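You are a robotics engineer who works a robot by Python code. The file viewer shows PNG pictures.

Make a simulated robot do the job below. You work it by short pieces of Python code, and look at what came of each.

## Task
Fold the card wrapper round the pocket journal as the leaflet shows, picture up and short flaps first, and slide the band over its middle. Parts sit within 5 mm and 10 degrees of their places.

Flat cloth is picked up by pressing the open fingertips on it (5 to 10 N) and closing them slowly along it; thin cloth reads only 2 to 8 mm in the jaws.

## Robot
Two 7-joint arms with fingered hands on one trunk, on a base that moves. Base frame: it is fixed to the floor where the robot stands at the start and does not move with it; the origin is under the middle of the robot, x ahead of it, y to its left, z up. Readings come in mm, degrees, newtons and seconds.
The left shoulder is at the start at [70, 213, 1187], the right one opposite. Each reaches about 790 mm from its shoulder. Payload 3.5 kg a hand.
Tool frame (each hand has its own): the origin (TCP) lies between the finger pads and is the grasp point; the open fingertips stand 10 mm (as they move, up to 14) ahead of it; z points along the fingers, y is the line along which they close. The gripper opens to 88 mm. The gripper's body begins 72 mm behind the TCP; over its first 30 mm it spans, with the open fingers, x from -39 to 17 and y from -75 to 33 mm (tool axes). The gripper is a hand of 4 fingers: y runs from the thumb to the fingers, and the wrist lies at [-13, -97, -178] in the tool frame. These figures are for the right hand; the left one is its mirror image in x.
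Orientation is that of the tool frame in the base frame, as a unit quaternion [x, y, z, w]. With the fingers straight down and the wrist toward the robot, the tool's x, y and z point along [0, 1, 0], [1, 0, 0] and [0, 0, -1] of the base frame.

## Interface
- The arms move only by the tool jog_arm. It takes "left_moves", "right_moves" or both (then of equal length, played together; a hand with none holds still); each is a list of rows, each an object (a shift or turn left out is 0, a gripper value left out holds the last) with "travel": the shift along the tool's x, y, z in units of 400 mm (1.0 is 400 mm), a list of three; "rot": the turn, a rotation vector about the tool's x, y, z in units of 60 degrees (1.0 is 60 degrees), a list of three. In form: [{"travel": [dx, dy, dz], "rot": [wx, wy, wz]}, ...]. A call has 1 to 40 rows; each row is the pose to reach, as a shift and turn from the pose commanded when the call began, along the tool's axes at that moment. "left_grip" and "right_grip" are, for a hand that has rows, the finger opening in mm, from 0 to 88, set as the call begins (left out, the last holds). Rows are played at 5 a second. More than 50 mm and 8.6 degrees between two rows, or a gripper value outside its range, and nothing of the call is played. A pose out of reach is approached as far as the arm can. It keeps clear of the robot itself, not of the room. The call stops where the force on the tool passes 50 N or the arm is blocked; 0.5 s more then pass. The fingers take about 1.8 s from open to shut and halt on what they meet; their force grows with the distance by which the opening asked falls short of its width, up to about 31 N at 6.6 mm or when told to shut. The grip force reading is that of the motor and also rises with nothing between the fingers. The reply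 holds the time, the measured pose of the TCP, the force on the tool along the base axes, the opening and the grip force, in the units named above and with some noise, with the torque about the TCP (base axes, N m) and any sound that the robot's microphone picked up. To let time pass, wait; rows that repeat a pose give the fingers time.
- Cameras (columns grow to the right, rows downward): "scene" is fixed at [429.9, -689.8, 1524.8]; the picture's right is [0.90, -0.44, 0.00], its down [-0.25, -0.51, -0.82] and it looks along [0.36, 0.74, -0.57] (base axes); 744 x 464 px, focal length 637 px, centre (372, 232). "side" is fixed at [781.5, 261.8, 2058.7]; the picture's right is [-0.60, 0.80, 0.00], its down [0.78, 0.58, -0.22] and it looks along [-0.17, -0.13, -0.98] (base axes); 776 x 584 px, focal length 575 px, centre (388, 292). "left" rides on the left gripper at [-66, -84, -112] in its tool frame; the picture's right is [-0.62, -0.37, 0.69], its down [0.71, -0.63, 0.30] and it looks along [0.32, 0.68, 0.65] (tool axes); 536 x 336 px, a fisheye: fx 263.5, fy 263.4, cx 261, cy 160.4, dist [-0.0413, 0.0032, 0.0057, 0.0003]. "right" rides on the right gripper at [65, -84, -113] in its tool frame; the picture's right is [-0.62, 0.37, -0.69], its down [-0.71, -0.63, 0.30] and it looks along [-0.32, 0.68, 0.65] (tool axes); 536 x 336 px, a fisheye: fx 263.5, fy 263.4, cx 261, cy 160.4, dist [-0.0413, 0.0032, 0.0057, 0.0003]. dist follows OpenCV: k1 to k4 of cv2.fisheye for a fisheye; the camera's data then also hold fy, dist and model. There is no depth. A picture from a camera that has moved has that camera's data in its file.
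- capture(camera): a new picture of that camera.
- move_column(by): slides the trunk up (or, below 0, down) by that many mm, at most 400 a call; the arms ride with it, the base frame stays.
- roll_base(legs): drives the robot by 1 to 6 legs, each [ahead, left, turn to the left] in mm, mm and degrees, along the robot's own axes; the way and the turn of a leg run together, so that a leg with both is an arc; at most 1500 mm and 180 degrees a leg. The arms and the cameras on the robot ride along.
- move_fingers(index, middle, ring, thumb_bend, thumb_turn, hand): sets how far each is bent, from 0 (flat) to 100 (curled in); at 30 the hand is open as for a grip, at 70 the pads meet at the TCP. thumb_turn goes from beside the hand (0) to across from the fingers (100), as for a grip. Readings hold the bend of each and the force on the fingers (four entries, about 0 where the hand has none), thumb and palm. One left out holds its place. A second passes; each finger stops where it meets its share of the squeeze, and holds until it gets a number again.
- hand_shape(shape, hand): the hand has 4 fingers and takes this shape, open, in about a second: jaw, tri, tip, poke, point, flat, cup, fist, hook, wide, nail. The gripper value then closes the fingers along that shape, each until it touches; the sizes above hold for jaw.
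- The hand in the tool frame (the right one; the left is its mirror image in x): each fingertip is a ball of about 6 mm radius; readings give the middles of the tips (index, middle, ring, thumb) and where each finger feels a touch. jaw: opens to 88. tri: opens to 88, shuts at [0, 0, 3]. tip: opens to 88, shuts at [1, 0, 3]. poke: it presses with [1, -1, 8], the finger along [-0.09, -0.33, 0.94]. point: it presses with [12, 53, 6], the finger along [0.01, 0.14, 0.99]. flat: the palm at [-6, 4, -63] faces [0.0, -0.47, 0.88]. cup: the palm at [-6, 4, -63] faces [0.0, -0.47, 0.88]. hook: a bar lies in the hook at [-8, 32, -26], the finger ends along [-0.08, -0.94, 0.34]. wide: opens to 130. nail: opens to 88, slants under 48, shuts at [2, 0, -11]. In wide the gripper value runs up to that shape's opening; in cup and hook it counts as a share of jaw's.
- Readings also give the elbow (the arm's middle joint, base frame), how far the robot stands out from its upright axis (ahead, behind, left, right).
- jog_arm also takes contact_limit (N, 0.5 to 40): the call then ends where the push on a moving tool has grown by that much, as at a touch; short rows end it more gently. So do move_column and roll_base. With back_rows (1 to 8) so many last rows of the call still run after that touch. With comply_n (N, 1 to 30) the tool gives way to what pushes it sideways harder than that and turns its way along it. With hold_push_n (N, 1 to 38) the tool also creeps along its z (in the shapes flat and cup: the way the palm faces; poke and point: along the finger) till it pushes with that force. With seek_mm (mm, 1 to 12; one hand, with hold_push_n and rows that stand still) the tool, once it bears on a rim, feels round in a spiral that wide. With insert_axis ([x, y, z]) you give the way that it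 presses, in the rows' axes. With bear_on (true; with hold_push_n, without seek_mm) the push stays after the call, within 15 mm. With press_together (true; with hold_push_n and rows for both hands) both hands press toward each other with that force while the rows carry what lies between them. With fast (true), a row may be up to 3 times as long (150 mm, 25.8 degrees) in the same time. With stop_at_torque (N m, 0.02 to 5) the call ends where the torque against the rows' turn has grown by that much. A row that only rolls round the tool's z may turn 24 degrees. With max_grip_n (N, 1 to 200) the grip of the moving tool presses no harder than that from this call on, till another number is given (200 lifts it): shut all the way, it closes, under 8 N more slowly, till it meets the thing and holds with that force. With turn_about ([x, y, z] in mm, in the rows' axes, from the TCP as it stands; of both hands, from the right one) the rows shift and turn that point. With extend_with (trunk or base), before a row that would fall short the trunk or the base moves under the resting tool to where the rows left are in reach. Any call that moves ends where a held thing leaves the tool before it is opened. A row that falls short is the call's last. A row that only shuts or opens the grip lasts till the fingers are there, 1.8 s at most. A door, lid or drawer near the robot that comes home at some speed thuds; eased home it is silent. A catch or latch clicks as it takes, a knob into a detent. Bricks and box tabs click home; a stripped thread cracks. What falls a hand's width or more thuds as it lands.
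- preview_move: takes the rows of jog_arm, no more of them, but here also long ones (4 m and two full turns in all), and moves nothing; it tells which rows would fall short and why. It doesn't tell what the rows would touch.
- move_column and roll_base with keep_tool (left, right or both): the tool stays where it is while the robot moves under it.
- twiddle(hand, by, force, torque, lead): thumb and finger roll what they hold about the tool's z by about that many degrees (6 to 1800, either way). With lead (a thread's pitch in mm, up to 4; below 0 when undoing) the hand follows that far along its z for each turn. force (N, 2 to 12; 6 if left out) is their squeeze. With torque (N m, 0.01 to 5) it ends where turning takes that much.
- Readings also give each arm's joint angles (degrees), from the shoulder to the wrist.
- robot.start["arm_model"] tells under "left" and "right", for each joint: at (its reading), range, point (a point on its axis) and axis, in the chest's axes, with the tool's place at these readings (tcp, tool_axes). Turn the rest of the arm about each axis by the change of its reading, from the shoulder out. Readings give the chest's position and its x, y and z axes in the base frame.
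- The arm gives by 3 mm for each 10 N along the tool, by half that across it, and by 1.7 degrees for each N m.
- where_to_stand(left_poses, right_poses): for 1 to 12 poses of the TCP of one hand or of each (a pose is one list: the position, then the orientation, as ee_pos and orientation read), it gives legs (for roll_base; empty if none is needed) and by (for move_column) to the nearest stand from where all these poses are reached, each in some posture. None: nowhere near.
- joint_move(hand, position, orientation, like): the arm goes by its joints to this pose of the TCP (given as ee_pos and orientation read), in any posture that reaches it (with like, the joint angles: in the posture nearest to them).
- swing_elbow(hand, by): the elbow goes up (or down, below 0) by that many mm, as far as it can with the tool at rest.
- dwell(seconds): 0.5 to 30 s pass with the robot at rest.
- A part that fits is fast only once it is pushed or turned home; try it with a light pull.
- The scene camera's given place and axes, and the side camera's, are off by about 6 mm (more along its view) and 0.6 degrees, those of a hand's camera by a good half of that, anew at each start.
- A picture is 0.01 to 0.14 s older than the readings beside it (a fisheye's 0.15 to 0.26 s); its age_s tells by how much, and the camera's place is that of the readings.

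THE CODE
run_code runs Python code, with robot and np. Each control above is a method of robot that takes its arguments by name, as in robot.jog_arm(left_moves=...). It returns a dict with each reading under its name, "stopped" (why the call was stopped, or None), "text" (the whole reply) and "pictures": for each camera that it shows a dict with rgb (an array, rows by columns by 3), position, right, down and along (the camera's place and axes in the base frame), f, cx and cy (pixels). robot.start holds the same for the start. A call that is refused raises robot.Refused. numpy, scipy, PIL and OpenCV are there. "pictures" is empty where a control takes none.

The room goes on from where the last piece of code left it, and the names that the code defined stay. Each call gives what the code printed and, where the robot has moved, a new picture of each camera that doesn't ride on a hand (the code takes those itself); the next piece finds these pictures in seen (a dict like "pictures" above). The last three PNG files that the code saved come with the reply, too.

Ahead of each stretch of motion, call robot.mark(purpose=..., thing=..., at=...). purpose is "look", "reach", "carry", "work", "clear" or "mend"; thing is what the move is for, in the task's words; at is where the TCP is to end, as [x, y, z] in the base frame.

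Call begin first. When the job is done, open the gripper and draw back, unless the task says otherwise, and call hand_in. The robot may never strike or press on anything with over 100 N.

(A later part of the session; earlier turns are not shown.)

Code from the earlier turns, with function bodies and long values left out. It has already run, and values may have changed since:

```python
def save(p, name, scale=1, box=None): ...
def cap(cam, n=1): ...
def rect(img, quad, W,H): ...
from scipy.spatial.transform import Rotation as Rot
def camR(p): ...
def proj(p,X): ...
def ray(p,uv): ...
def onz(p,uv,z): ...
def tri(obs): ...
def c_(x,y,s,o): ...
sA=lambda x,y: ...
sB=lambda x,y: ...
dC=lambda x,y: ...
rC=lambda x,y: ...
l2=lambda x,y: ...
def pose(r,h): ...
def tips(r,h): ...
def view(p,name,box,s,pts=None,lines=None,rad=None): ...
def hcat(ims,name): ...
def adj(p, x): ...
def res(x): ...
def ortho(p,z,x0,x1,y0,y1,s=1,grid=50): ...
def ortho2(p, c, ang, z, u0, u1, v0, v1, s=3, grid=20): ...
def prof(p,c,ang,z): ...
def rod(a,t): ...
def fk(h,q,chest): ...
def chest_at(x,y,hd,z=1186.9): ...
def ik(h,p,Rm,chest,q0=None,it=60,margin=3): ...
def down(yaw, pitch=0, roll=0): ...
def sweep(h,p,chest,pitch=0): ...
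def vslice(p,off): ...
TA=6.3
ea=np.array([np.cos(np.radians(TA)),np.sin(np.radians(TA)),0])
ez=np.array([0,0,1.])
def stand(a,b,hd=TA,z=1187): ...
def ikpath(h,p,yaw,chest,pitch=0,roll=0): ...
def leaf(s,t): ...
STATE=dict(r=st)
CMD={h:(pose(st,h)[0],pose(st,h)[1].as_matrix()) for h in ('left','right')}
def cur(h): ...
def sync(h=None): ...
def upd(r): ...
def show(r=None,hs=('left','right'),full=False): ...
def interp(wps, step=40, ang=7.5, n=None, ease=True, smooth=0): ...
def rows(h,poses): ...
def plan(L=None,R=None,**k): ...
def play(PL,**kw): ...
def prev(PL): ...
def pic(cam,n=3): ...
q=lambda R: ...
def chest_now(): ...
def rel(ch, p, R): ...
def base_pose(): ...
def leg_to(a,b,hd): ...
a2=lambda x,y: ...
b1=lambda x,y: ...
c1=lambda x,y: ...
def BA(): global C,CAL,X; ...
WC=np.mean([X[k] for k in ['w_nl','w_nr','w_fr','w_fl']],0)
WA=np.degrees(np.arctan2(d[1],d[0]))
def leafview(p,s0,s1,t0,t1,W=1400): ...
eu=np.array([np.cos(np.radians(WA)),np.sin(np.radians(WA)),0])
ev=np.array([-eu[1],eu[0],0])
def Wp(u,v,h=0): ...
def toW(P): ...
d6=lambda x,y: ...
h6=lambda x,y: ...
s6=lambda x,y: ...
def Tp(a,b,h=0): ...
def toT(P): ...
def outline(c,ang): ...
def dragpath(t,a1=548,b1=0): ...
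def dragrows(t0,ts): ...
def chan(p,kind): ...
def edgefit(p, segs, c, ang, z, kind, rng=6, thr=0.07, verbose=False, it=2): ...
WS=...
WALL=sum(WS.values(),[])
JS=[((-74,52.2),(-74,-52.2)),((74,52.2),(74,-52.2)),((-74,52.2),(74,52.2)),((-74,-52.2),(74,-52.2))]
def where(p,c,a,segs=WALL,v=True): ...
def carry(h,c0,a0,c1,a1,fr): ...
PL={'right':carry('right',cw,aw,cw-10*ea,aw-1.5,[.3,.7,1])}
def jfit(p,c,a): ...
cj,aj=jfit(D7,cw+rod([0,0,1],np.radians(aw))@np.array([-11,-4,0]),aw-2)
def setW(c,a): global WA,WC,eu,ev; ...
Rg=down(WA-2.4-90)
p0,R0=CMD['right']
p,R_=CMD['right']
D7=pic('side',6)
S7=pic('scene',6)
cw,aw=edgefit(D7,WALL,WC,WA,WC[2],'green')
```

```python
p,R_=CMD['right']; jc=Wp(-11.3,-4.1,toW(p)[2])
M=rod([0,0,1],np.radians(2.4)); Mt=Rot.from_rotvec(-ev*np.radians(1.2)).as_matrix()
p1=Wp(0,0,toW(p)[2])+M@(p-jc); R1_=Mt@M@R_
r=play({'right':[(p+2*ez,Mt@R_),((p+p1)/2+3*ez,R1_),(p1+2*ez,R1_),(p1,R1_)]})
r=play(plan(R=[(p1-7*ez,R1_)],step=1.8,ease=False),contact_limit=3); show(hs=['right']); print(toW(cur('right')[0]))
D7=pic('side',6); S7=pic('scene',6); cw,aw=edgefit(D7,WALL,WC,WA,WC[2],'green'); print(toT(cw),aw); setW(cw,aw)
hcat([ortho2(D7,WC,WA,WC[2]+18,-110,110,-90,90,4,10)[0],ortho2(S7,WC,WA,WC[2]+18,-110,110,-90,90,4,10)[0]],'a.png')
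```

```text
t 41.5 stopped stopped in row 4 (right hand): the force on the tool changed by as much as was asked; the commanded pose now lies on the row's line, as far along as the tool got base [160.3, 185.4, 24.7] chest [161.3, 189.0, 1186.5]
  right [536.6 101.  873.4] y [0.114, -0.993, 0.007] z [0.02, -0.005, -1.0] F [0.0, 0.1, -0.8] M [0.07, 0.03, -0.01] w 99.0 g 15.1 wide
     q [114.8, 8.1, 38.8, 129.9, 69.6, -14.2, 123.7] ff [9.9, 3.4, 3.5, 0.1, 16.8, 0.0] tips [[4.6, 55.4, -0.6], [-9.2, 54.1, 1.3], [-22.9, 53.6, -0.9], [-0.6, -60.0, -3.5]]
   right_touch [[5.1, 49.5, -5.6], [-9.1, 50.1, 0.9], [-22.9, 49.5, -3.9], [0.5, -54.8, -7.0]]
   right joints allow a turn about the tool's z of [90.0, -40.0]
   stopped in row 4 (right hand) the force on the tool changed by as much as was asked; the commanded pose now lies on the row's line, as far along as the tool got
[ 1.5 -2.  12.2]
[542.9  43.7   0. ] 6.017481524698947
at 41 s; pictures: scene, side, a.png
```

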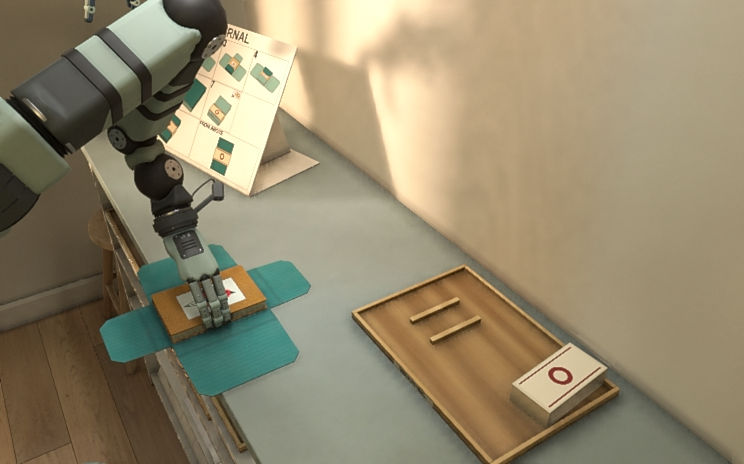

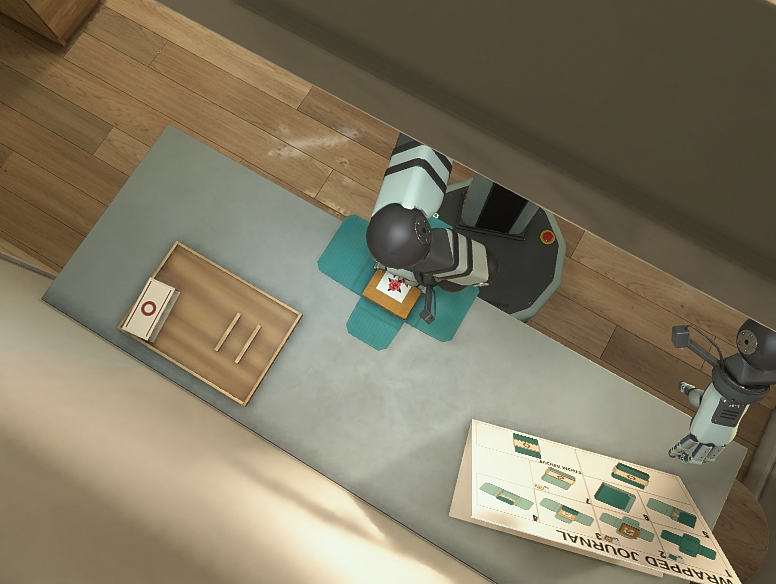

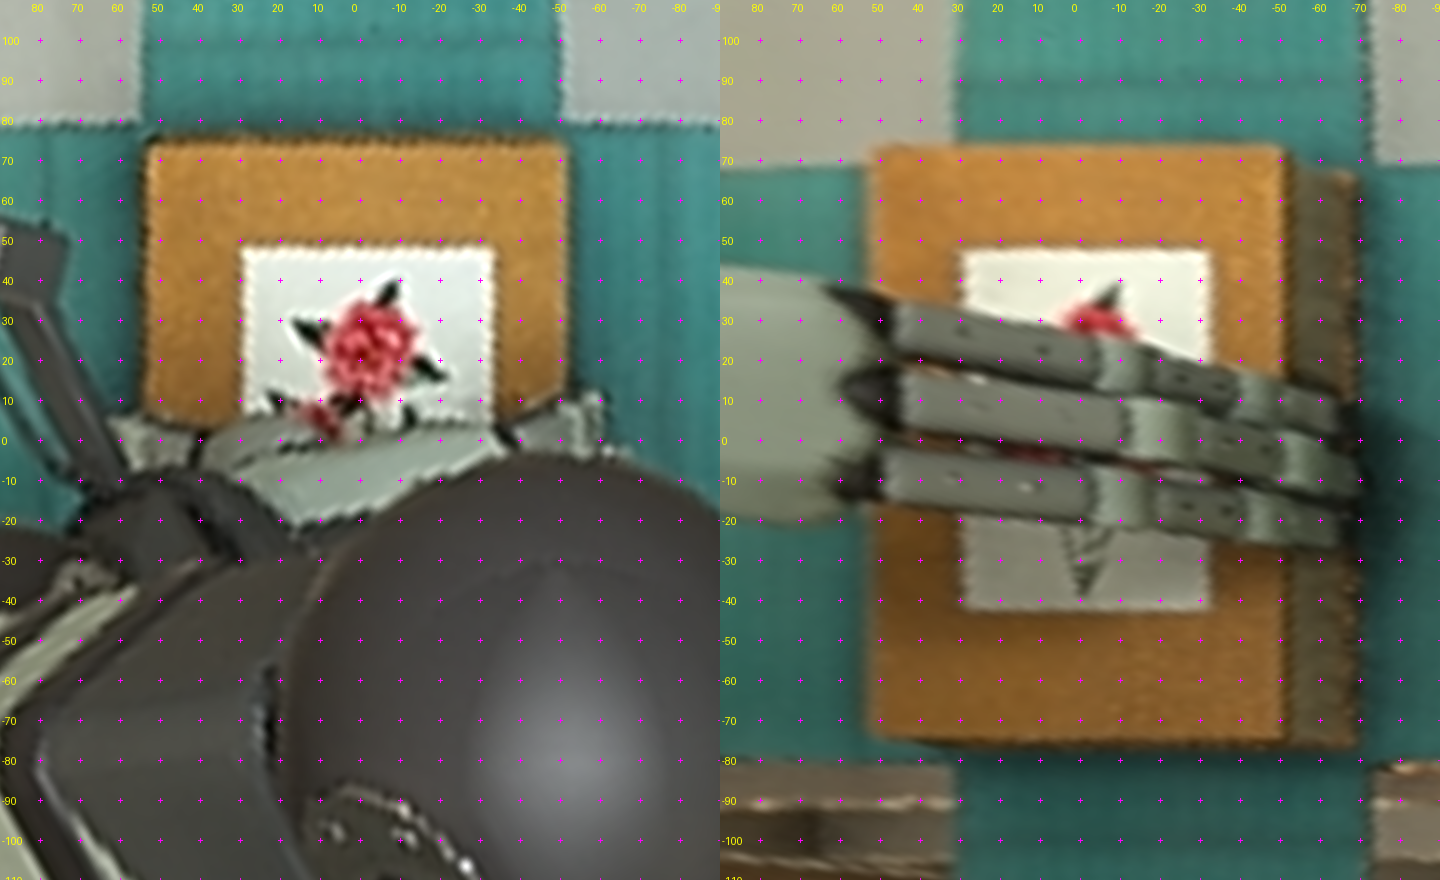

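```python
robot.mark(purpose='clear',thing='pocket journal',at=Wp(15,-15,90).round().tolist())
p,R_=CMD['right']; Rg=down(WA-90)
r=play({'right':[(p-1.5*ez,R_),(p-1.5*ez,Rg),(p-1.5*ez,Rg),(p-1*ez+1*ev,Rg),(p+6*ez+1*ev,Rg),(p+25*ez+ev,Rg),(Wp(8,-8,62),down(WA-84)),(Wp(15,-15,85),down(WA-77))]},right_grip=124); sync(); show(hs=['right'])
D7=pic('side',6); S7=pic('scene',6); cw,aw=where(D7,WC,WA); setW(cw,aw); where(S7,WC,WA,segs=WS['far']+WS['right'])
ch=stand(60,44,TA)
# poses as they would be after the drive
def relpath(ch,h,wps):
    return interp([CMD[h]]+[rel(ch,p,R) for p,R in wps],step=120,ang=25,ease=False)
for yaw in (-90,-60):
    Rf=down(WA+yaw,28); tip=np.array([25,85,-22.])
    Lw=[(Wp(u,10,h)-Rf@tip,Rf) for u,h in [(-140,60),(-140,-15),(-120,40),(-85,62),(-38,28)]]
    prev({'left':relpath(ch,'left',Lw)})
    Lw=[(Wp(u,v,h)-Rf@tip,Rf) for u,v,h in [(-60,130,60),(-60,130,-15),(-60,110,55),(-50,60,80),(-30,0,30)]]
    prev({'left':relpath(ch,'left',Lw)})
Rw=[(Wp(-100,-100,90),down(WA-30)),(Wp(35,-25,60),down(WA+40)),(Wp(35,-25,27),down(WA+40)),(Wp(140,-15,5),down(WA)),(Wp(0,-15,30),down(WA))]
prev({'right':relpath(ch,'right',Rw)})
```

```text
t 43.6 stopped None base [160.3, 185.4, 24.7] chest [161.4, 189.0, 1186.3]
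  right [552.3  89.7 945.8] y [0.327, -0.945, -0.007] z [-0.005, 0.005, -1.0] F [0.0, -0.3, 0.9] M [-0.01, -0.02, 0.03] w 125.0 g 0.1 wide
     q [132.0, 11.3, 39.2, 139.9, 68.9, -17.4, 110.2] ff [0.1, 0.0, 0.1, 0.1, 0.0, 0.0] tips [[5.9, 67.1, -10.2], [-9.0, 68.6, -9.0], [-23.7, 67.7, -11.2], [-0.4, -69.1, -9.3]]
   right joints allow a turn about the tool's z of [110.0, -10.0]
  n 255 grow -0.43 {1: -2.8, 2: 0.1, 3: -0.5, 4: 0.0, 5: -0.0, 6: -0.9, 7: 2.3, 8: 0.7, 9: -0.3, 10: 0.3, 11: 1.0}
  n 112 grow 1.77 {0: 0.7, 1: 0.1, 2: -0.1, 3: -0.2}
wrapper [542.1  44. ] 5.89 journal rel [1.4 1.2] -0.12
  n 164 grow -0.46 {0: -0.2, 1: -0.2, 2: 0.4, 3: -0.2, 4: 0.1, 5: 1.5}
  n 151 grow 1.27 {0: 1.0, 1: 0.4, 2: -0.2, 3: -0.2}
wrapper [541.6  44.9] 5.82 journal rel [-0.2 -1.7] -0.14
every row is in reach
left fingertips at the last pose, as now bent (base frame): [[523.0, 392.0, 850.0], [537.0, 396.0, 850.0], [549.0, 403.0, 853.0], [491.0, 474.0, 805.0]]
every row is in reach
left fingertips at the last pose, as now bent (base frame): [[535.0, 386.0, 853.0], [548.0, 390.0, 852.0], [560.0, 397.0, 855.0], [503.0, 468.0, 807.0]]
left hand would fall short: row 2, 3, 4, 5 (row 2: joint 4 at its end (1 is at the shoulder); short by 34.0 mm and 5.0 degrees; another posture of the arm reaches the last pose; with extend_with the robot looks for a place from which the rows are in reach)
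left fingertips at the last pose, as now bent (base frame): [[525.0, 373.0, 850.0], [534.0, 383.0, 850.0], [541.0, 396.0, 853.0], [456.0, 428.0, 805.0]]
every row is in reach
left fingertips at the last pose, as now bent (base frame): [[536.0, 367.0, 852.0], [546.0, 378.0, 852.0], [552.0, 390.0, 855.0], [468.0, 422.0, 807.0]]
every row is in reach
right fingertips at the last pose, as now bent (base frame): [[663.0, 412.0, 901.0], [669.0, 400.0, 900.0], [675.0, 387.0, 903.0], [542.0, 351.0, 900.0]]
at 44 s; pictures: scene, side
```

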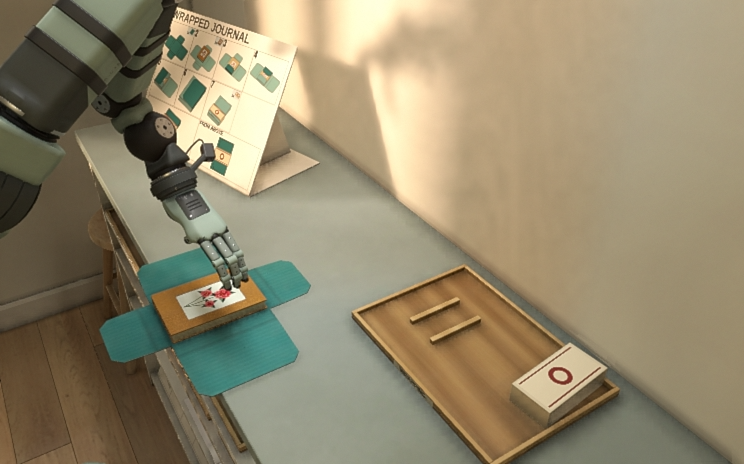

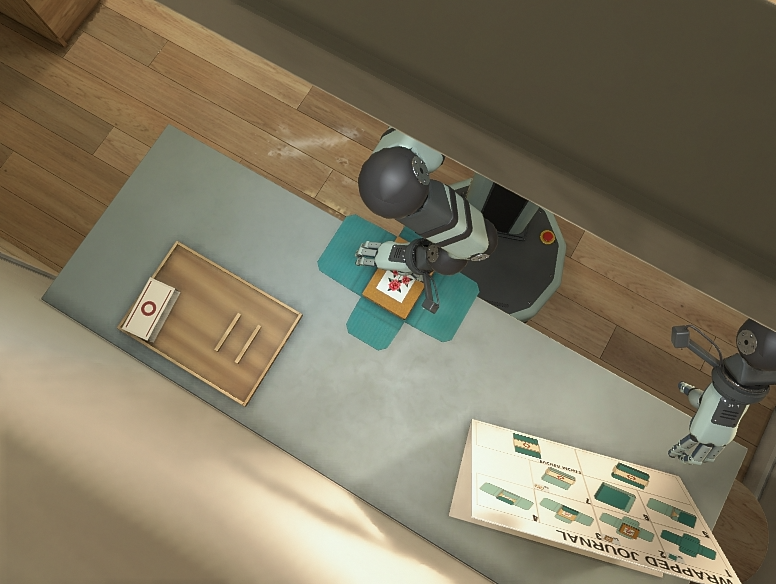

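```python
robot.mark(purpose='reach',thing='near short flap',at=Wp(-150,100,-50).round().tolist())
lg=leg_to(50,44,TA); print(lg)
r=upd(robot.roll_base(legs=[lg]))
r=upd(robot.hand_shape(shape='flat',hand='left'))
r=upd(robot.hand_shape(shape='nail',hand='right')); sync(); show(); print(r['left_bend'],r['right_bend'])
L3=pic('left'); view(L3,'a.png',(0,0,536,336),2.5,tips(r,'left'),rad=6)
S8=pic('scene',6); D8=pic('side',6)
hcat([view(S8,None,(50,0,220,130),5,tips(r,'left'),rad=6),view(D8,None,(470,240,620,400),5,tips(r,'left'),rad=6)],'b.png')
where(D8,WC,WA); where(S8,WC,WA)
```

```text
[-150.60130104768788, -103.59931190534658, -18.71723960714687]
t 47.5 stopped None base [44.4, 49.5, 6.1] chest [46.6, 49.8, 1185.7]
  left [ 528.6  322.6 1186.1] y [0.995, 0.105, -0.001] z [-0.001, -0.001, -1.0] F [-0.9, -0.4, -0.1] M [-0.02, -0.01, -0.01] w 0.0 g 0.2 flat
     q [167.8, 23.5, 23.1, 108.4, 35.5, -22.4, -16.7] ff [0.0, 0.0, 0.0, 0.0, 0.0, 0.0] tips [[-9.2, 78.2, -19.2], [9.3, 89.0, -16.4], [27.3, 81.9, -20.3], [-34.0, 46.5, -39.0]]
  right [ 383.4 -169.9  945. ] y [0.0, -1.0, -0.008] z [0.0, 0.008, -1.0] F [-0.4, 0.0, -0.7] M [0.02, -0.01, 0.01] w 87.9 g 0.0 nail
     q [132.0, 11.4, 39.1, 139.9, 68.9, -17.4, 110.2] ff [0.0, 0.0, 0.1, 0.1, 0.0, 0.1] tips [[-0.2, 49.4, 2.5], [-7.8, -2.7, -37.8], [-21.8, -5.8, -42.7], [1.0, -51.1, 0.4]]
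[0.0, 0.0, 0.0, 70.0, 0.0] [30.0, 92.0, 92.0, 33.0, 97.0]
  n 316 grow -0.13 {0: 1.1, 1: 2.3, 2: 0.5, 3: -0.1, 4: -0.5, 5: -0.1, 6: -0.9, 7: 0.2, 8: 1.4, 9: -0.9, 10: 0.0, 11: 0.9}
  n 166 grow 1.69 {0: 0.1, 1: 0.2, 2: -0.1, 3: -0.1}
wrapper [541.4  43.7] 6.16 journal rel [2.1 1.4] -0.23
  n 284 grow -0.22 {0: -3.7, 1: 1.5, 2: 1.0, 3: -0.5, 4: -0.1, 5: -0.2, 6: -0.4, 7: 1.7, 8: 0.7, 9: -1.0, 10: 0.4, 11: 0.9}
  n 166 grow 1.51 {0: 0.5, 1: 0.5, 2: -0.2, 3: -0.2}
wrapper [541.6  44.2] 5.93 journal rel [-0.8 -1.3] -0.04
at 48 s; pictures: scene, side, a.png, b.png
```

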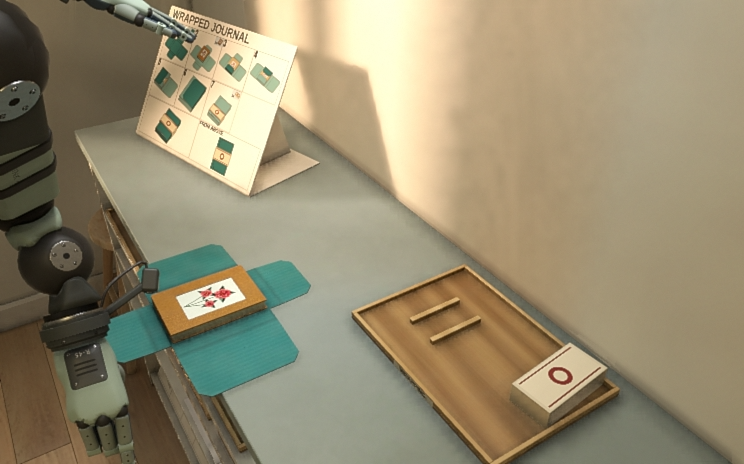

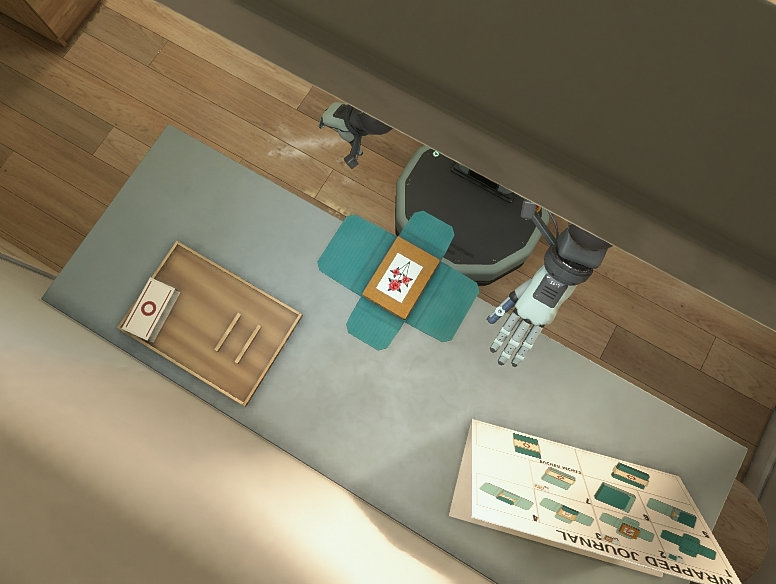

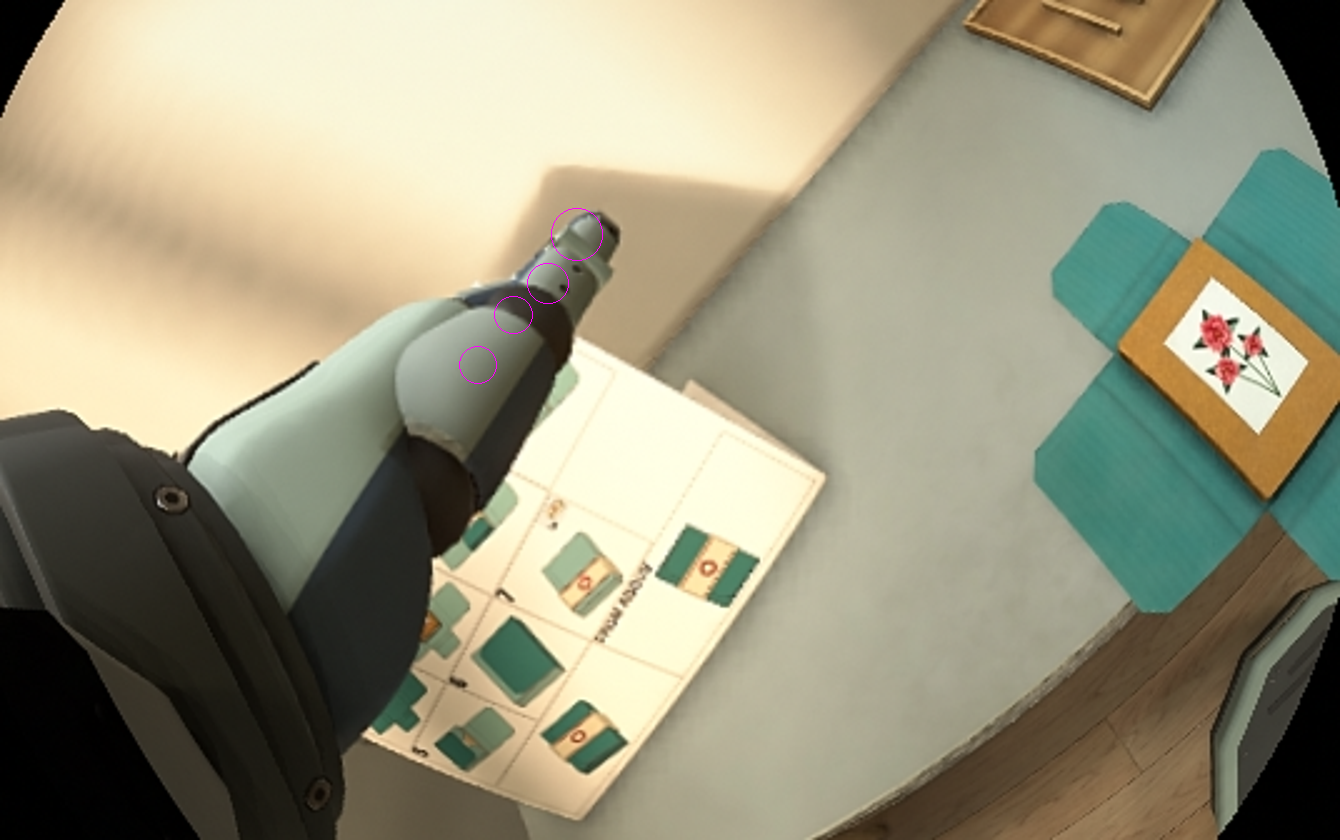

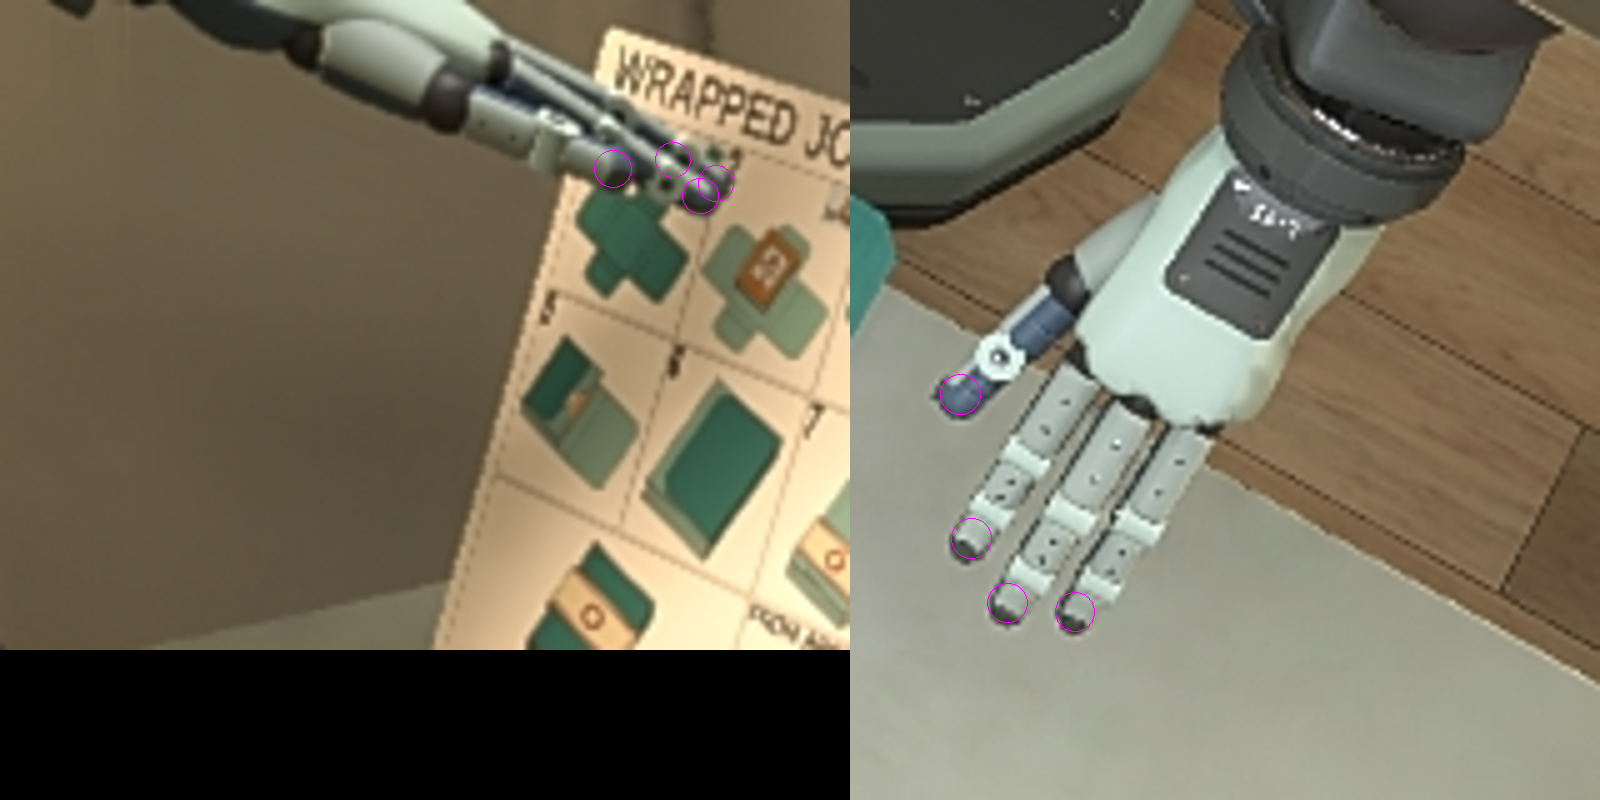

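```python
setW(Tp(541.8,44.2),5.95)
def spheres(h,p,R,tp=None):
    tp=np.array(STATE['r'][h+'_fingertips'] if tp is None else tp,float); m=np.array([1 if h=='right' else -1,1,1.])
    S=[((-13,-97,-178),45),((-13,-62,-132),42),((-10,-30,-98),30),((-10,0,-72),28),((70,-90,-118),22),((38,-80,-125),10)]
    c=[np.array(a)*m for a,_ in S]; rr=[b for _,b in S]
    for i,k in enumerate([(9,18,-55),(-9,22,-53),(-27,18,-55),(5,-42,-75)]):
        for t in np.linspace(0,1,5): c.append(np.array(k)*m*(1-t)+tp[i]*t); rr.append((13 if i==3 else 11)*(1-t)+7*t)
    return p+np.array(c)@R.T,np.array(rr)
def gap(PL,tl=None,tr=None):
    n=max(len(v) for v in PL.values()); out=[]
    for i in range(n):
        a,ra=spheres('left',*(PL['left'][i] if 'left' in PL else CMD['left']),tl); b,rb=spheres('right',*(PL['right'][i] if 'right' in PL else CMD['right']),tr)
        out.append((np.linalg.norm(a[:,None]-b[None],axis=2)-ra[:,None]-rb[None]).min())
    return np.round(out).astype(int).tolist()
RING=np.array([27.3,81.9,-20.3]); RfL=down(WA-90,28)
def lring(u,v,h,pitch=28,yaw=-90): R_=down(WA+yaw,pitch); return (Wp(u,v,h)-R_@RING,R_)
Rh=down(WA+40)
PL=plan(L=[lring(-120,170,130,20,-55),lring(-145,100,10),lring(-140,80,-18)],R=[(Wp(-60,-150,95),down(WA-30)),(Wp(20,-45,65),down(WA+28)),(Wp(38,-22,36),Rh)],smooth=2)
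print(len(PL['left']),gap(PL)); rr=prev(PL)
if 'short' not in rr['text']:
    r=play(PL,right_grip=48); show(); print(toW(tips(r,'left')),toW(tips(r,'right')))
    view(pic('right'),'a.png',(0,0,536,336),2.5,tips(r,'right'),rad=6)
    view(pic('left'),'b.png',(0,0,536,336),2.5,tips(r,'right'),rad=6)
```

```text
21 [291, 279, 268, 261, 255, 232, 213, 199, 188, 179, 174, 171, 167, 164, 164, 166, 171, 178, 183, 185, 183]
left hand would fall short: row 8, 9, 10, 11, 12 (row 8: joint 1, 4 at its end (1 is at the shoulder); short by 8.0 mm and 1.0 degrees; another posture of the arm reaches the last pose; with extend_with the robot looks for a place from which the rows are in reach)
left fingertips at the last pose, as now bent (base frame): [[348.0, 167.0, 840.0], [368.0, 158.0, 842.0], [385.0, 168.0, 843.0], [321.0, 201.0, 843.0]]
right fingertips at the last pose, as now bent (base frame): [[609.0, 122.0, 895.0], [578.0, 78.0, 935.0], [585.0, 67.0, 940.0], [538.0, 50.0, 896.0]]
at 48 s; pictures: scene, side
```

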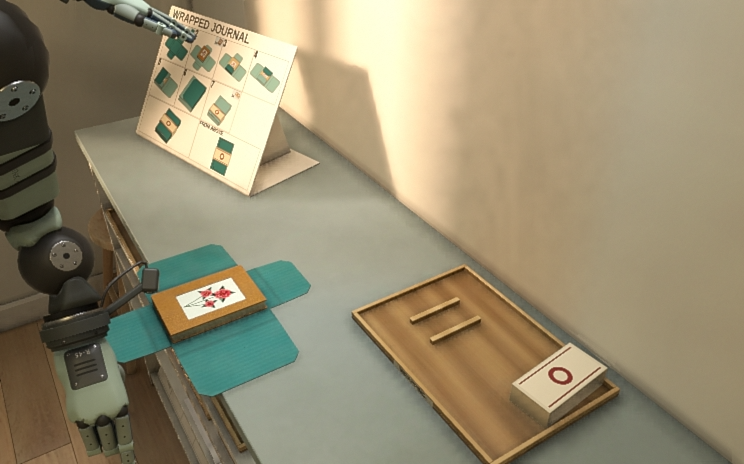

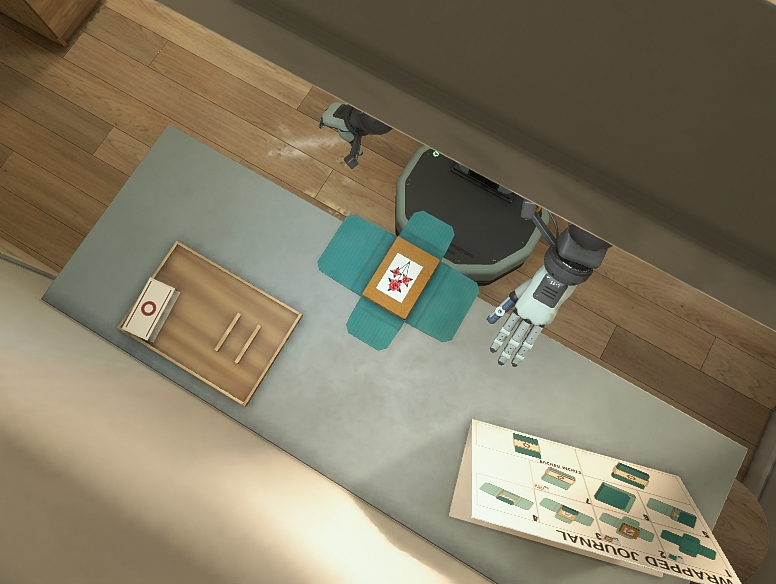

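```python
PL=plan(L=[lring(-45,170,130,18,-55),lring(-125,105,25,27,-85),lring(-140,85,-18)],R=[(Wp(-60,-150,95),down(WA-30)),(Wp(20,-45,65),down(WA+28)),(Wp(38,-22,36),Rh)],smooth=2)
print(len(PL['left']),gap(PL)); rr=prev(PL)
def lowest(PL,h):
    # lowest sphere bottom over the table or the wrapper
    out=[]
    for p,R_ in PL[h]:
        c,ra=spheres(h,p,R_); w=toW(c); m=(w[:,0]+ra>-78)|((np.abs(w[:,1])<52+ra)&(w[:,0]+ra>-158))
        out.append(int((w[m,2]-ra[m]).min()) if m.any() else None)
    return out
print(lowest(PL,'left'),lowest(PL,'right'))
if 'short' not in rr['text']:
    r=play(PL,right_grip=48); show(); print(toW(tips(r,'left')),toW(tips(r,'right')))
    view(pic('right'),'a.png',(0,0,536,336),2.5,tips(r,'right'),rad=6)
    view(pic('left'),'b.png',(0,0,536,336),2.5,tips(r,'right'),rad=6)
```

```text
21 [293, 281, 271, 263, 260, 241, 221, 205, 193, 185, 179, 172, 167, 163, 160, 159, 163, 169, 176, 183, 186]
every row is in reach
left fingertips at the last pose, as now bent (base frame): [[348.0, 172.0, 840.0], [368.0, 163.0, 842.0], [385.0, 173.0, 843.0], [320.0, 206.0, 843.0]]
right fingertips at the last pose, as now bent (base frame): [[609.0, 122.0, 895.0], [578.0, 78.0, 935.0], [585.0, 67.0, 940.0], [538.0, 50.0, 896.0]]
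[321, 306, 288, 270, 252, 234, 216, 198, 180, 162, 144, 126, 109, 93, 77, None, None, None, None, None, None] [181, 182, 183, 184, 185, 186, 81, 82, 83, 83, 82, 79, 75, 72, 68, 65, 61, 56, 47, 37, 26]
t 53.1 stopped None base [44.4, 49.5, 6.1] chest [47.4, 50.7, 1184.2]
  left [351.4 233.1 786.8] y [0.093, -0.876, 0.472] z [0.054, -0.469, -0.881] F [0.4, -0.3, 0.4] M [0.0, 0.01, -0.01] w 80.7 g 0.1 flat
     q [88.4, 51.5, 22.2, 104.4, -26.3, -31.7, -128.0] ff [0.0, 0.1, 0.0, 0.0, 0.0, 0.1] tips [[-9.8, 81.5, -21.4], [9.3, 89.0, -16.4], [27.3, 81.9, -20.3], [-34.0, 46.5, -39.0]]
  right [574.8  87.2 898.3] y [0.694, 0.72, 0.001] z [0.004, -0.001, -1.0] F [0.0, 0.7, 0.1] M [0.0, 0.02, -0.01] w 48.2 g 0.0 nail
     q [115.8, 11.5, 37.1, 99.2, 14.1, 8.7, -43.9] ff [0.0, 0.0, 0.1, 0.1, 0.0, 0.0] tips [[0.0, 29.9, -10.0], [-7.3, -2.5, -40.0], [-20.3, -5.7, -45.8], [-0.2, -30.3, -11.1]]
   left joints allow a turn about the tool's z of [100.0, -110.0]
   right joints allow a turn about the tool's z of [100.0, -110.0]
[[-177.6   86.1  -17.1]
 [-158.4   77.3  -17.9]
 [-140.5   85.4  -17.7]
 [-202.   125.2  -18.2]] [[ 62.1  -1.1  47.1]
 [ 41.9 -27.5  77.1]
 [ 47.8 -39.5  83. ]
 [ 16.1 -40.   48.1]]
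at 53 s; pictures: scene, side, a.png, b.png
```

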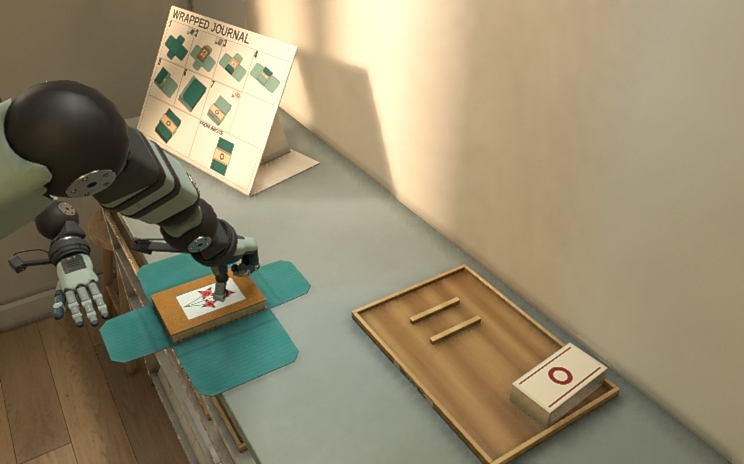

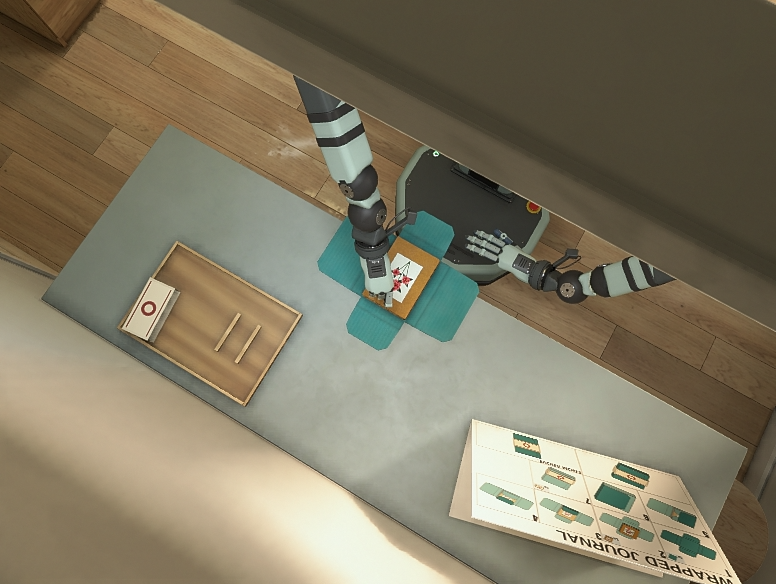

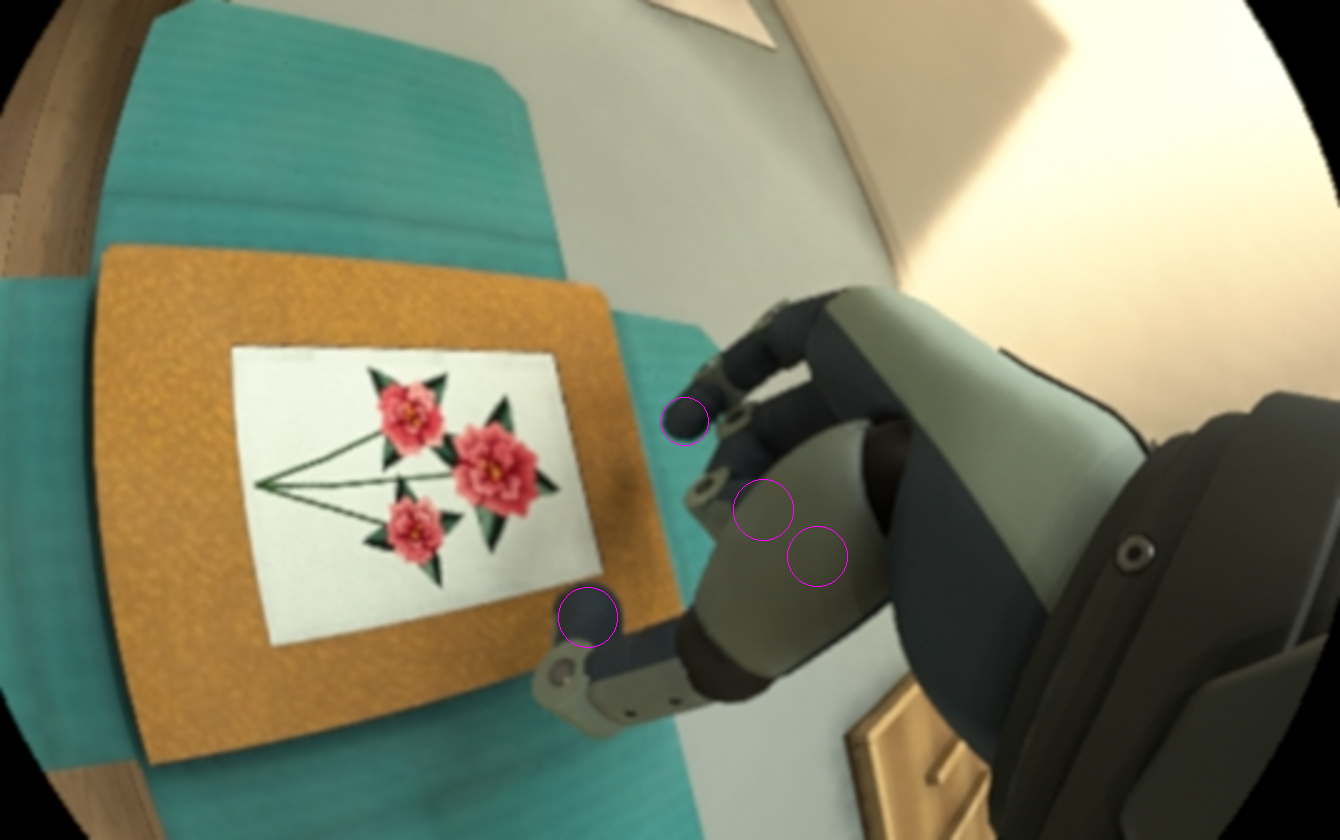

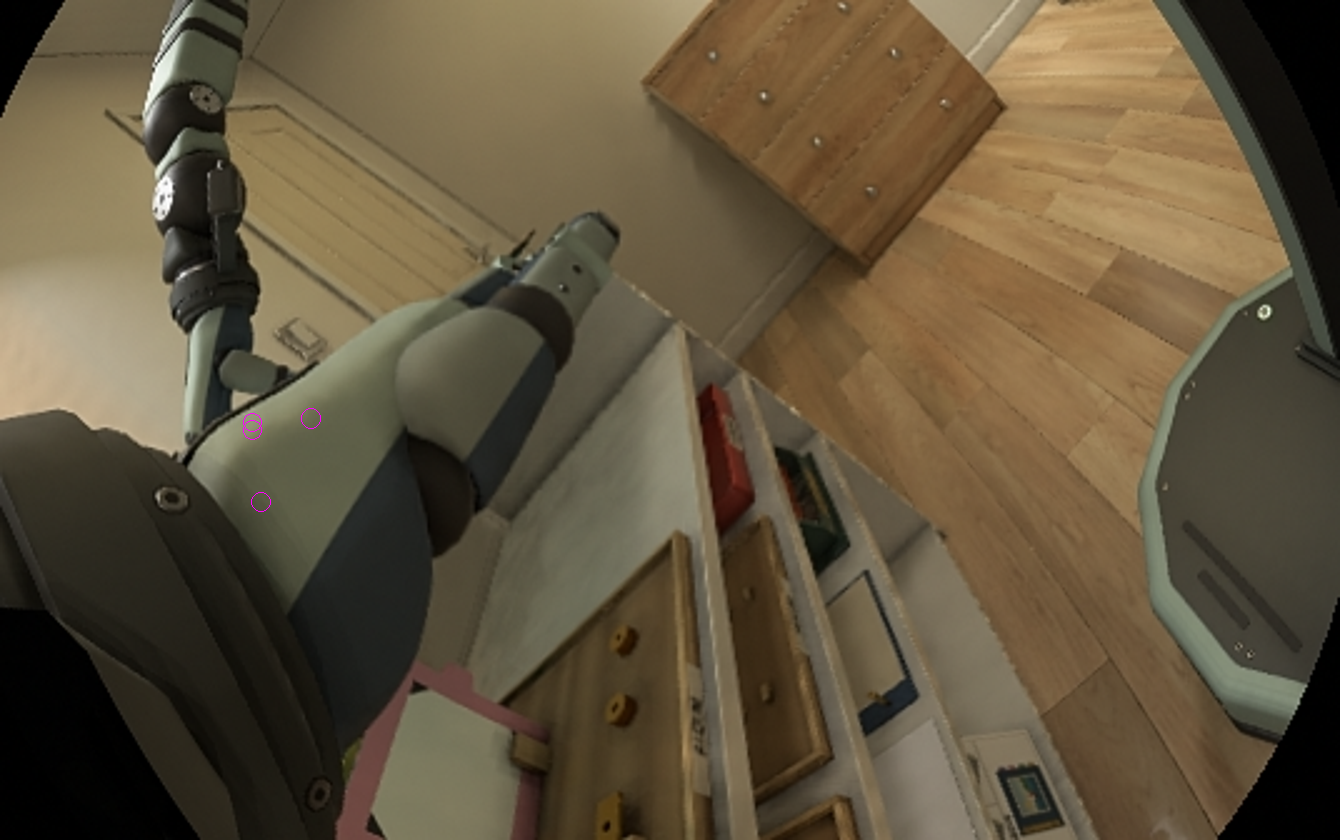

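```python
PL=plan(L=[lring(-137,15,-15)],R=[(Wp(38,-22,17.5),Rh)],n=5); print(gap(PL))
r=play(PL)
r=play({'right':[(Wp(38,-22,15.5),Rh)]*4},hold_push_n=6,bear_on=True); show(); print(toW(tips(r,'left')),toW(tips(r,'right')))
def arc(th,l1,rho,off,hinge):
    # finger centre, as (distance out from the middle, height), for a total fold angle th
    t=np.radians(th); a=min(t,np.radians(93))
    k=np.array([hinge+l1*np.cos(a),l1*np.sin(a)])
    return k+(rho-l1)*np.array([np.cos(t),np.sin(t)])+off*np.array([np.sin(t),-np.cos(t)])
for th in range(0,181,15): print(th,arc(th,20.5,60,8,77.3),end='; ')
view(pic('right'),'a.png',(0,0,536,336),2.5,tips(r,'right'),rad=6)
```

```text
[179, 166, 154, 143, 139]
t 55.6 stopped None base [44.4, 49.5, 6.1] chest [45.6, 50.4, 1184.6]
  left [361.1 163.5 790.7] y [0.094, -0.876, 0.472] z [0.052, -0.469, -0.881] F [-0.3, -0.2, 0.3] M [-0.01, -0.01, 0.01] w 80.7 g 0.1 flat
     q [85.6, 43.2, 27.3, 108.0, -26.6, -20.6, -124.9] ff [0.0, 0.0, 0.1, 0.1, 0.1, 0.1] tips [[-9.8, 81.5, -21.4], [9.3, 89.0, -16.4], [27.3, 81.9, -20.3], [-34.0, 46.5, -39.0]]
  right [575.1  87.2 875.4] y [0.697, 0.717, 0.003] z [0.004, 0.0, -1.0] F [0.1, 0.0, 8.3] M [-0.07, 0.06, -0.01] w 47.6 g 0.0 nail
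     q [112.4, 10.7, 36.0, 97.6, 12.3, 10.7, -45.1] ff [1.6, 0.1, 0.0, 0.1, 5.6, 0.0] tips [[0.0, 29.9, -10.0], [-7.3, -2.5, -40.0], [-20.3, -5.7, -45.8], [-0.2, -30.3, -11.1]]
   left_mean force [0.24, -0.22, -0.29]
   right_mean force [-0.18, -0.43, 5.57]
   right_still pressing with 6
   right_touch [[2.9, 27.5, -3.9], None, None, [-3.4, -28.1, -3.7]]
   right joints allow a turn about the tool's z of [100.0, -110.0]
[[-175.1   15.9  -13.2]
 [-155.9    7.   -14. ]
 [-138.    15.2  -13.9]
 [-199.4   55.   -14.2]] [[ 62.4  -1.2  24.3]
 [ 42.1 -27.6  54.2]
 [ 48.  -39.6  60. ]
 [ 16.4 -40.   25.2]]
0 [137.3  -8. ]; 15 [137.3   7.8]; 30 [133.3  23.1]; 45 [125.4  36.8]; 60 [114.2  48. ]; 75 [100.6  55.9]; 90 [85.3 60. ]; 105 [73.7 60.7]; 120 [63.4 58.7]; 135 [54.  54.1]; 150 [46.  47.2]; 165 [40.1 38.4]; 180 [36.7 28.5];
at 56 s; pictures: scene, side, a.png
```

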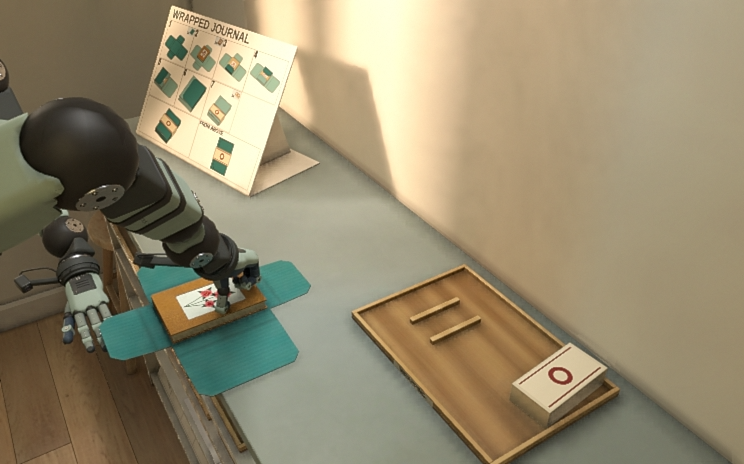

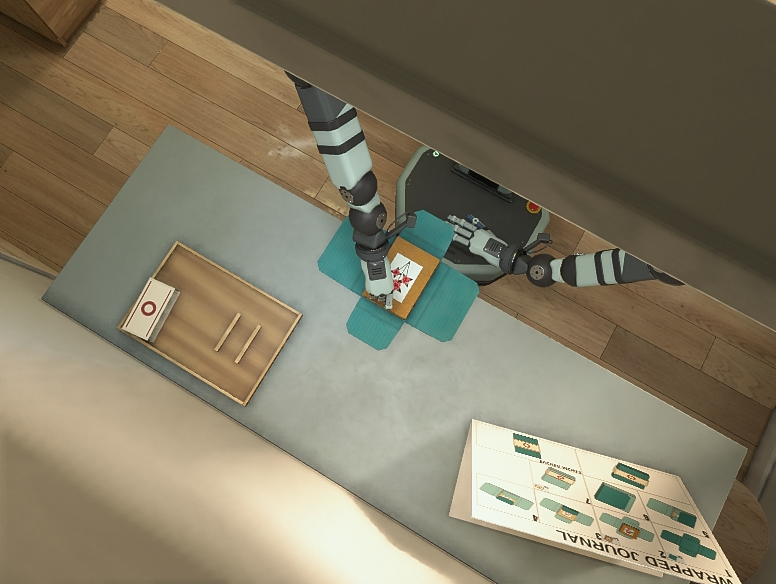

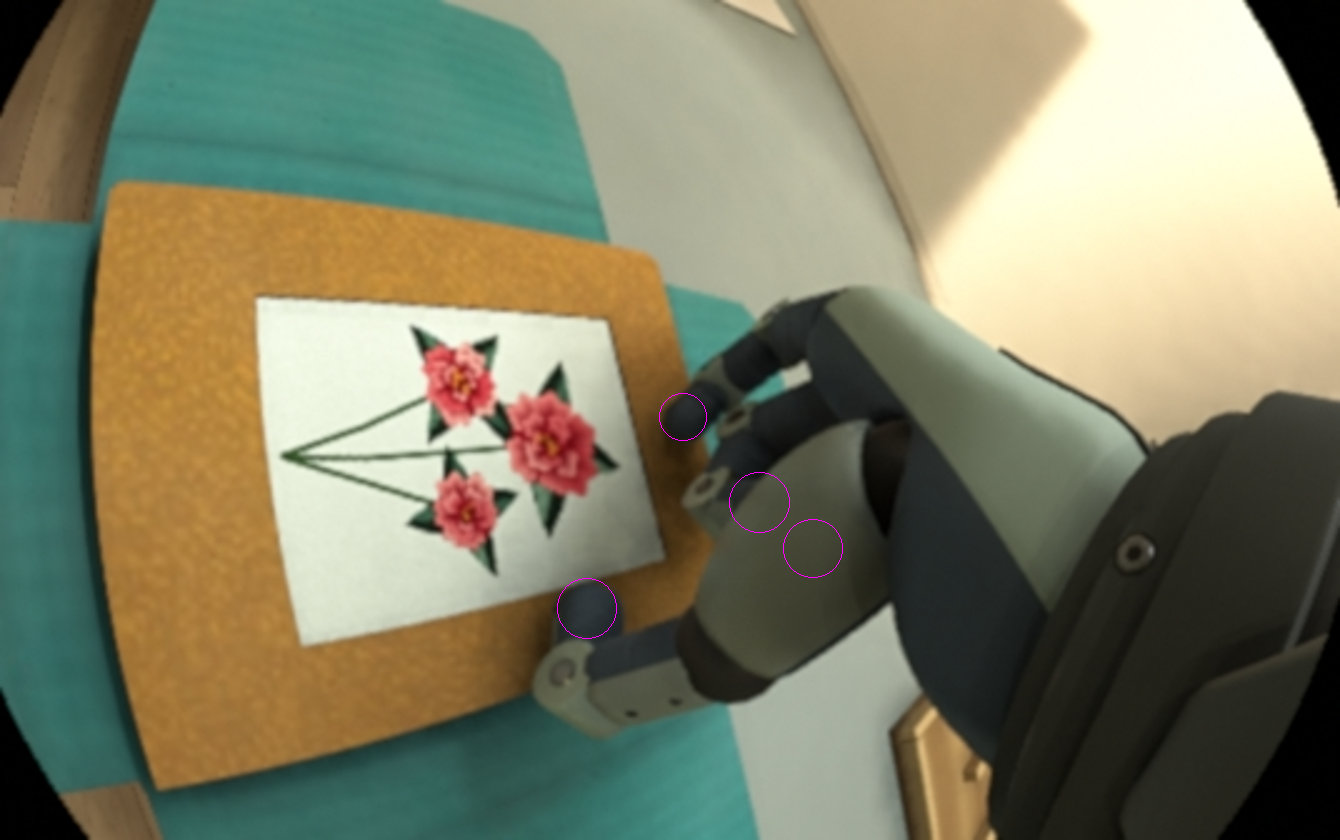

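```python
robot.mark(purpose='work',thing='near short flap',at=lring(-37,15,28)[0].round().tolist())
def nearpose(th,pitch=28): d,h=arc(th,20.5,60,8,77.3); return lring(-d,15,h,pitch)
PL={'left':[nearpose(t) for t in (0,12,27,42,57,72,87,100)]}; print(gap(PL),gap({'left':[nearpose(t) for t in range(100,181,15)]}))
r=play(PL); show()
S9=pic('scene',6); D9=pic('side',6)
def flapline(side,a1,a2,w=52):
    hinge,l1,l2,ax,sg=dict(near=(77.3,20.5,60,0,-1),far=(77.3,20.5,60,0,1),left=(56,22.7,79.7,1,1),right=(56,23.4,95.7,1,-1))[side]
    w=52 if ax==0 else 75; a1,a2=np.radians([a1,a2])
    pts=[(hinge,0),(hinge+l1*np.cos(a1),l1*np.sin(a1))]; pts.append((pts[1][0]+l2*np.cos(a2),pts[1][1]+l2*np.sin(a2)))
    f=lambda d,h,s:Wp(sg*d,s,h) if ax==0 else Wp(s,sg*d,h)
    return [[f(*q_,w) for q_ in pts]+[f(*q_,-w) for q_ in pts[::-1]],[f(*pts[1],w),f(*pts[1],-w)]]
hcat([view(S9,None,(80,220,240,380),5,lines=flapline('near',93,100)),view(D9,None,(350,180,510,340),5,lines=flapline('near',93,100))],'a.png')
view(pic('right'),'b.png',(0,0,536,336),2.5,lines=flapline('near',93,100))
```

```text
[129, 118, 103, 88, 74, 62, 54, 51] [51, 50, 53, 59, 61, 61]
t 57.7 stopped None base [44.4, 49.5, 6.1] chest [46.2, 50.6, 1182.9]
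  left [420.2 169.3 864.9] y [0.093, -0.877, 0.472] z [0.056, -0.469, -0.882] F [-0.7, -0.4, 0.8] M [0.02, -0.04, -0.08] w 80.7 g 0.1 flat
     q [99.7, 44.6, 29.8, 108.8, -20.4, -25.8, -113.9] ff [0.0, 0.0, 0.5, 0.0, 0.0, 0.0] tips [[-9.8, 81.5, -21.4], [9.3, 89.0, -16.4], [27.2, 82.1, -20.6], [-34.0, 46.5, -39.0]]
  right [575.6  87.2 875.5] y [0.694, 0.72, 0.001] z [0.004, -0.001, -1.0] F [1.3, -0.5, 4.7] M [-0.08, 0.09, -0.02] w 47.8 g 0.0 nail
     q [112.5, 10.6, 36.0, 97.5, 12.5, 10.4, -45.0] ff [0.5, 0.1, 0.0, 0.1, 4.8, 0.0] tips [[0.1, 29.6, -11.4], [-7.3, -2.5, -40.0], [-20.3, -5.7, -45.8], [0.5, -30.8, -11.1]]
   right_still pressing with 6
   right_touch [[3.2, 28.3, -3.7], None, None, [-3.0, -27.6, -4.4]]
   left joints allow a turn about the tool's z of [110.0, -90.0]
at 58 s; pictures: scene, side, a.png, b.png
```

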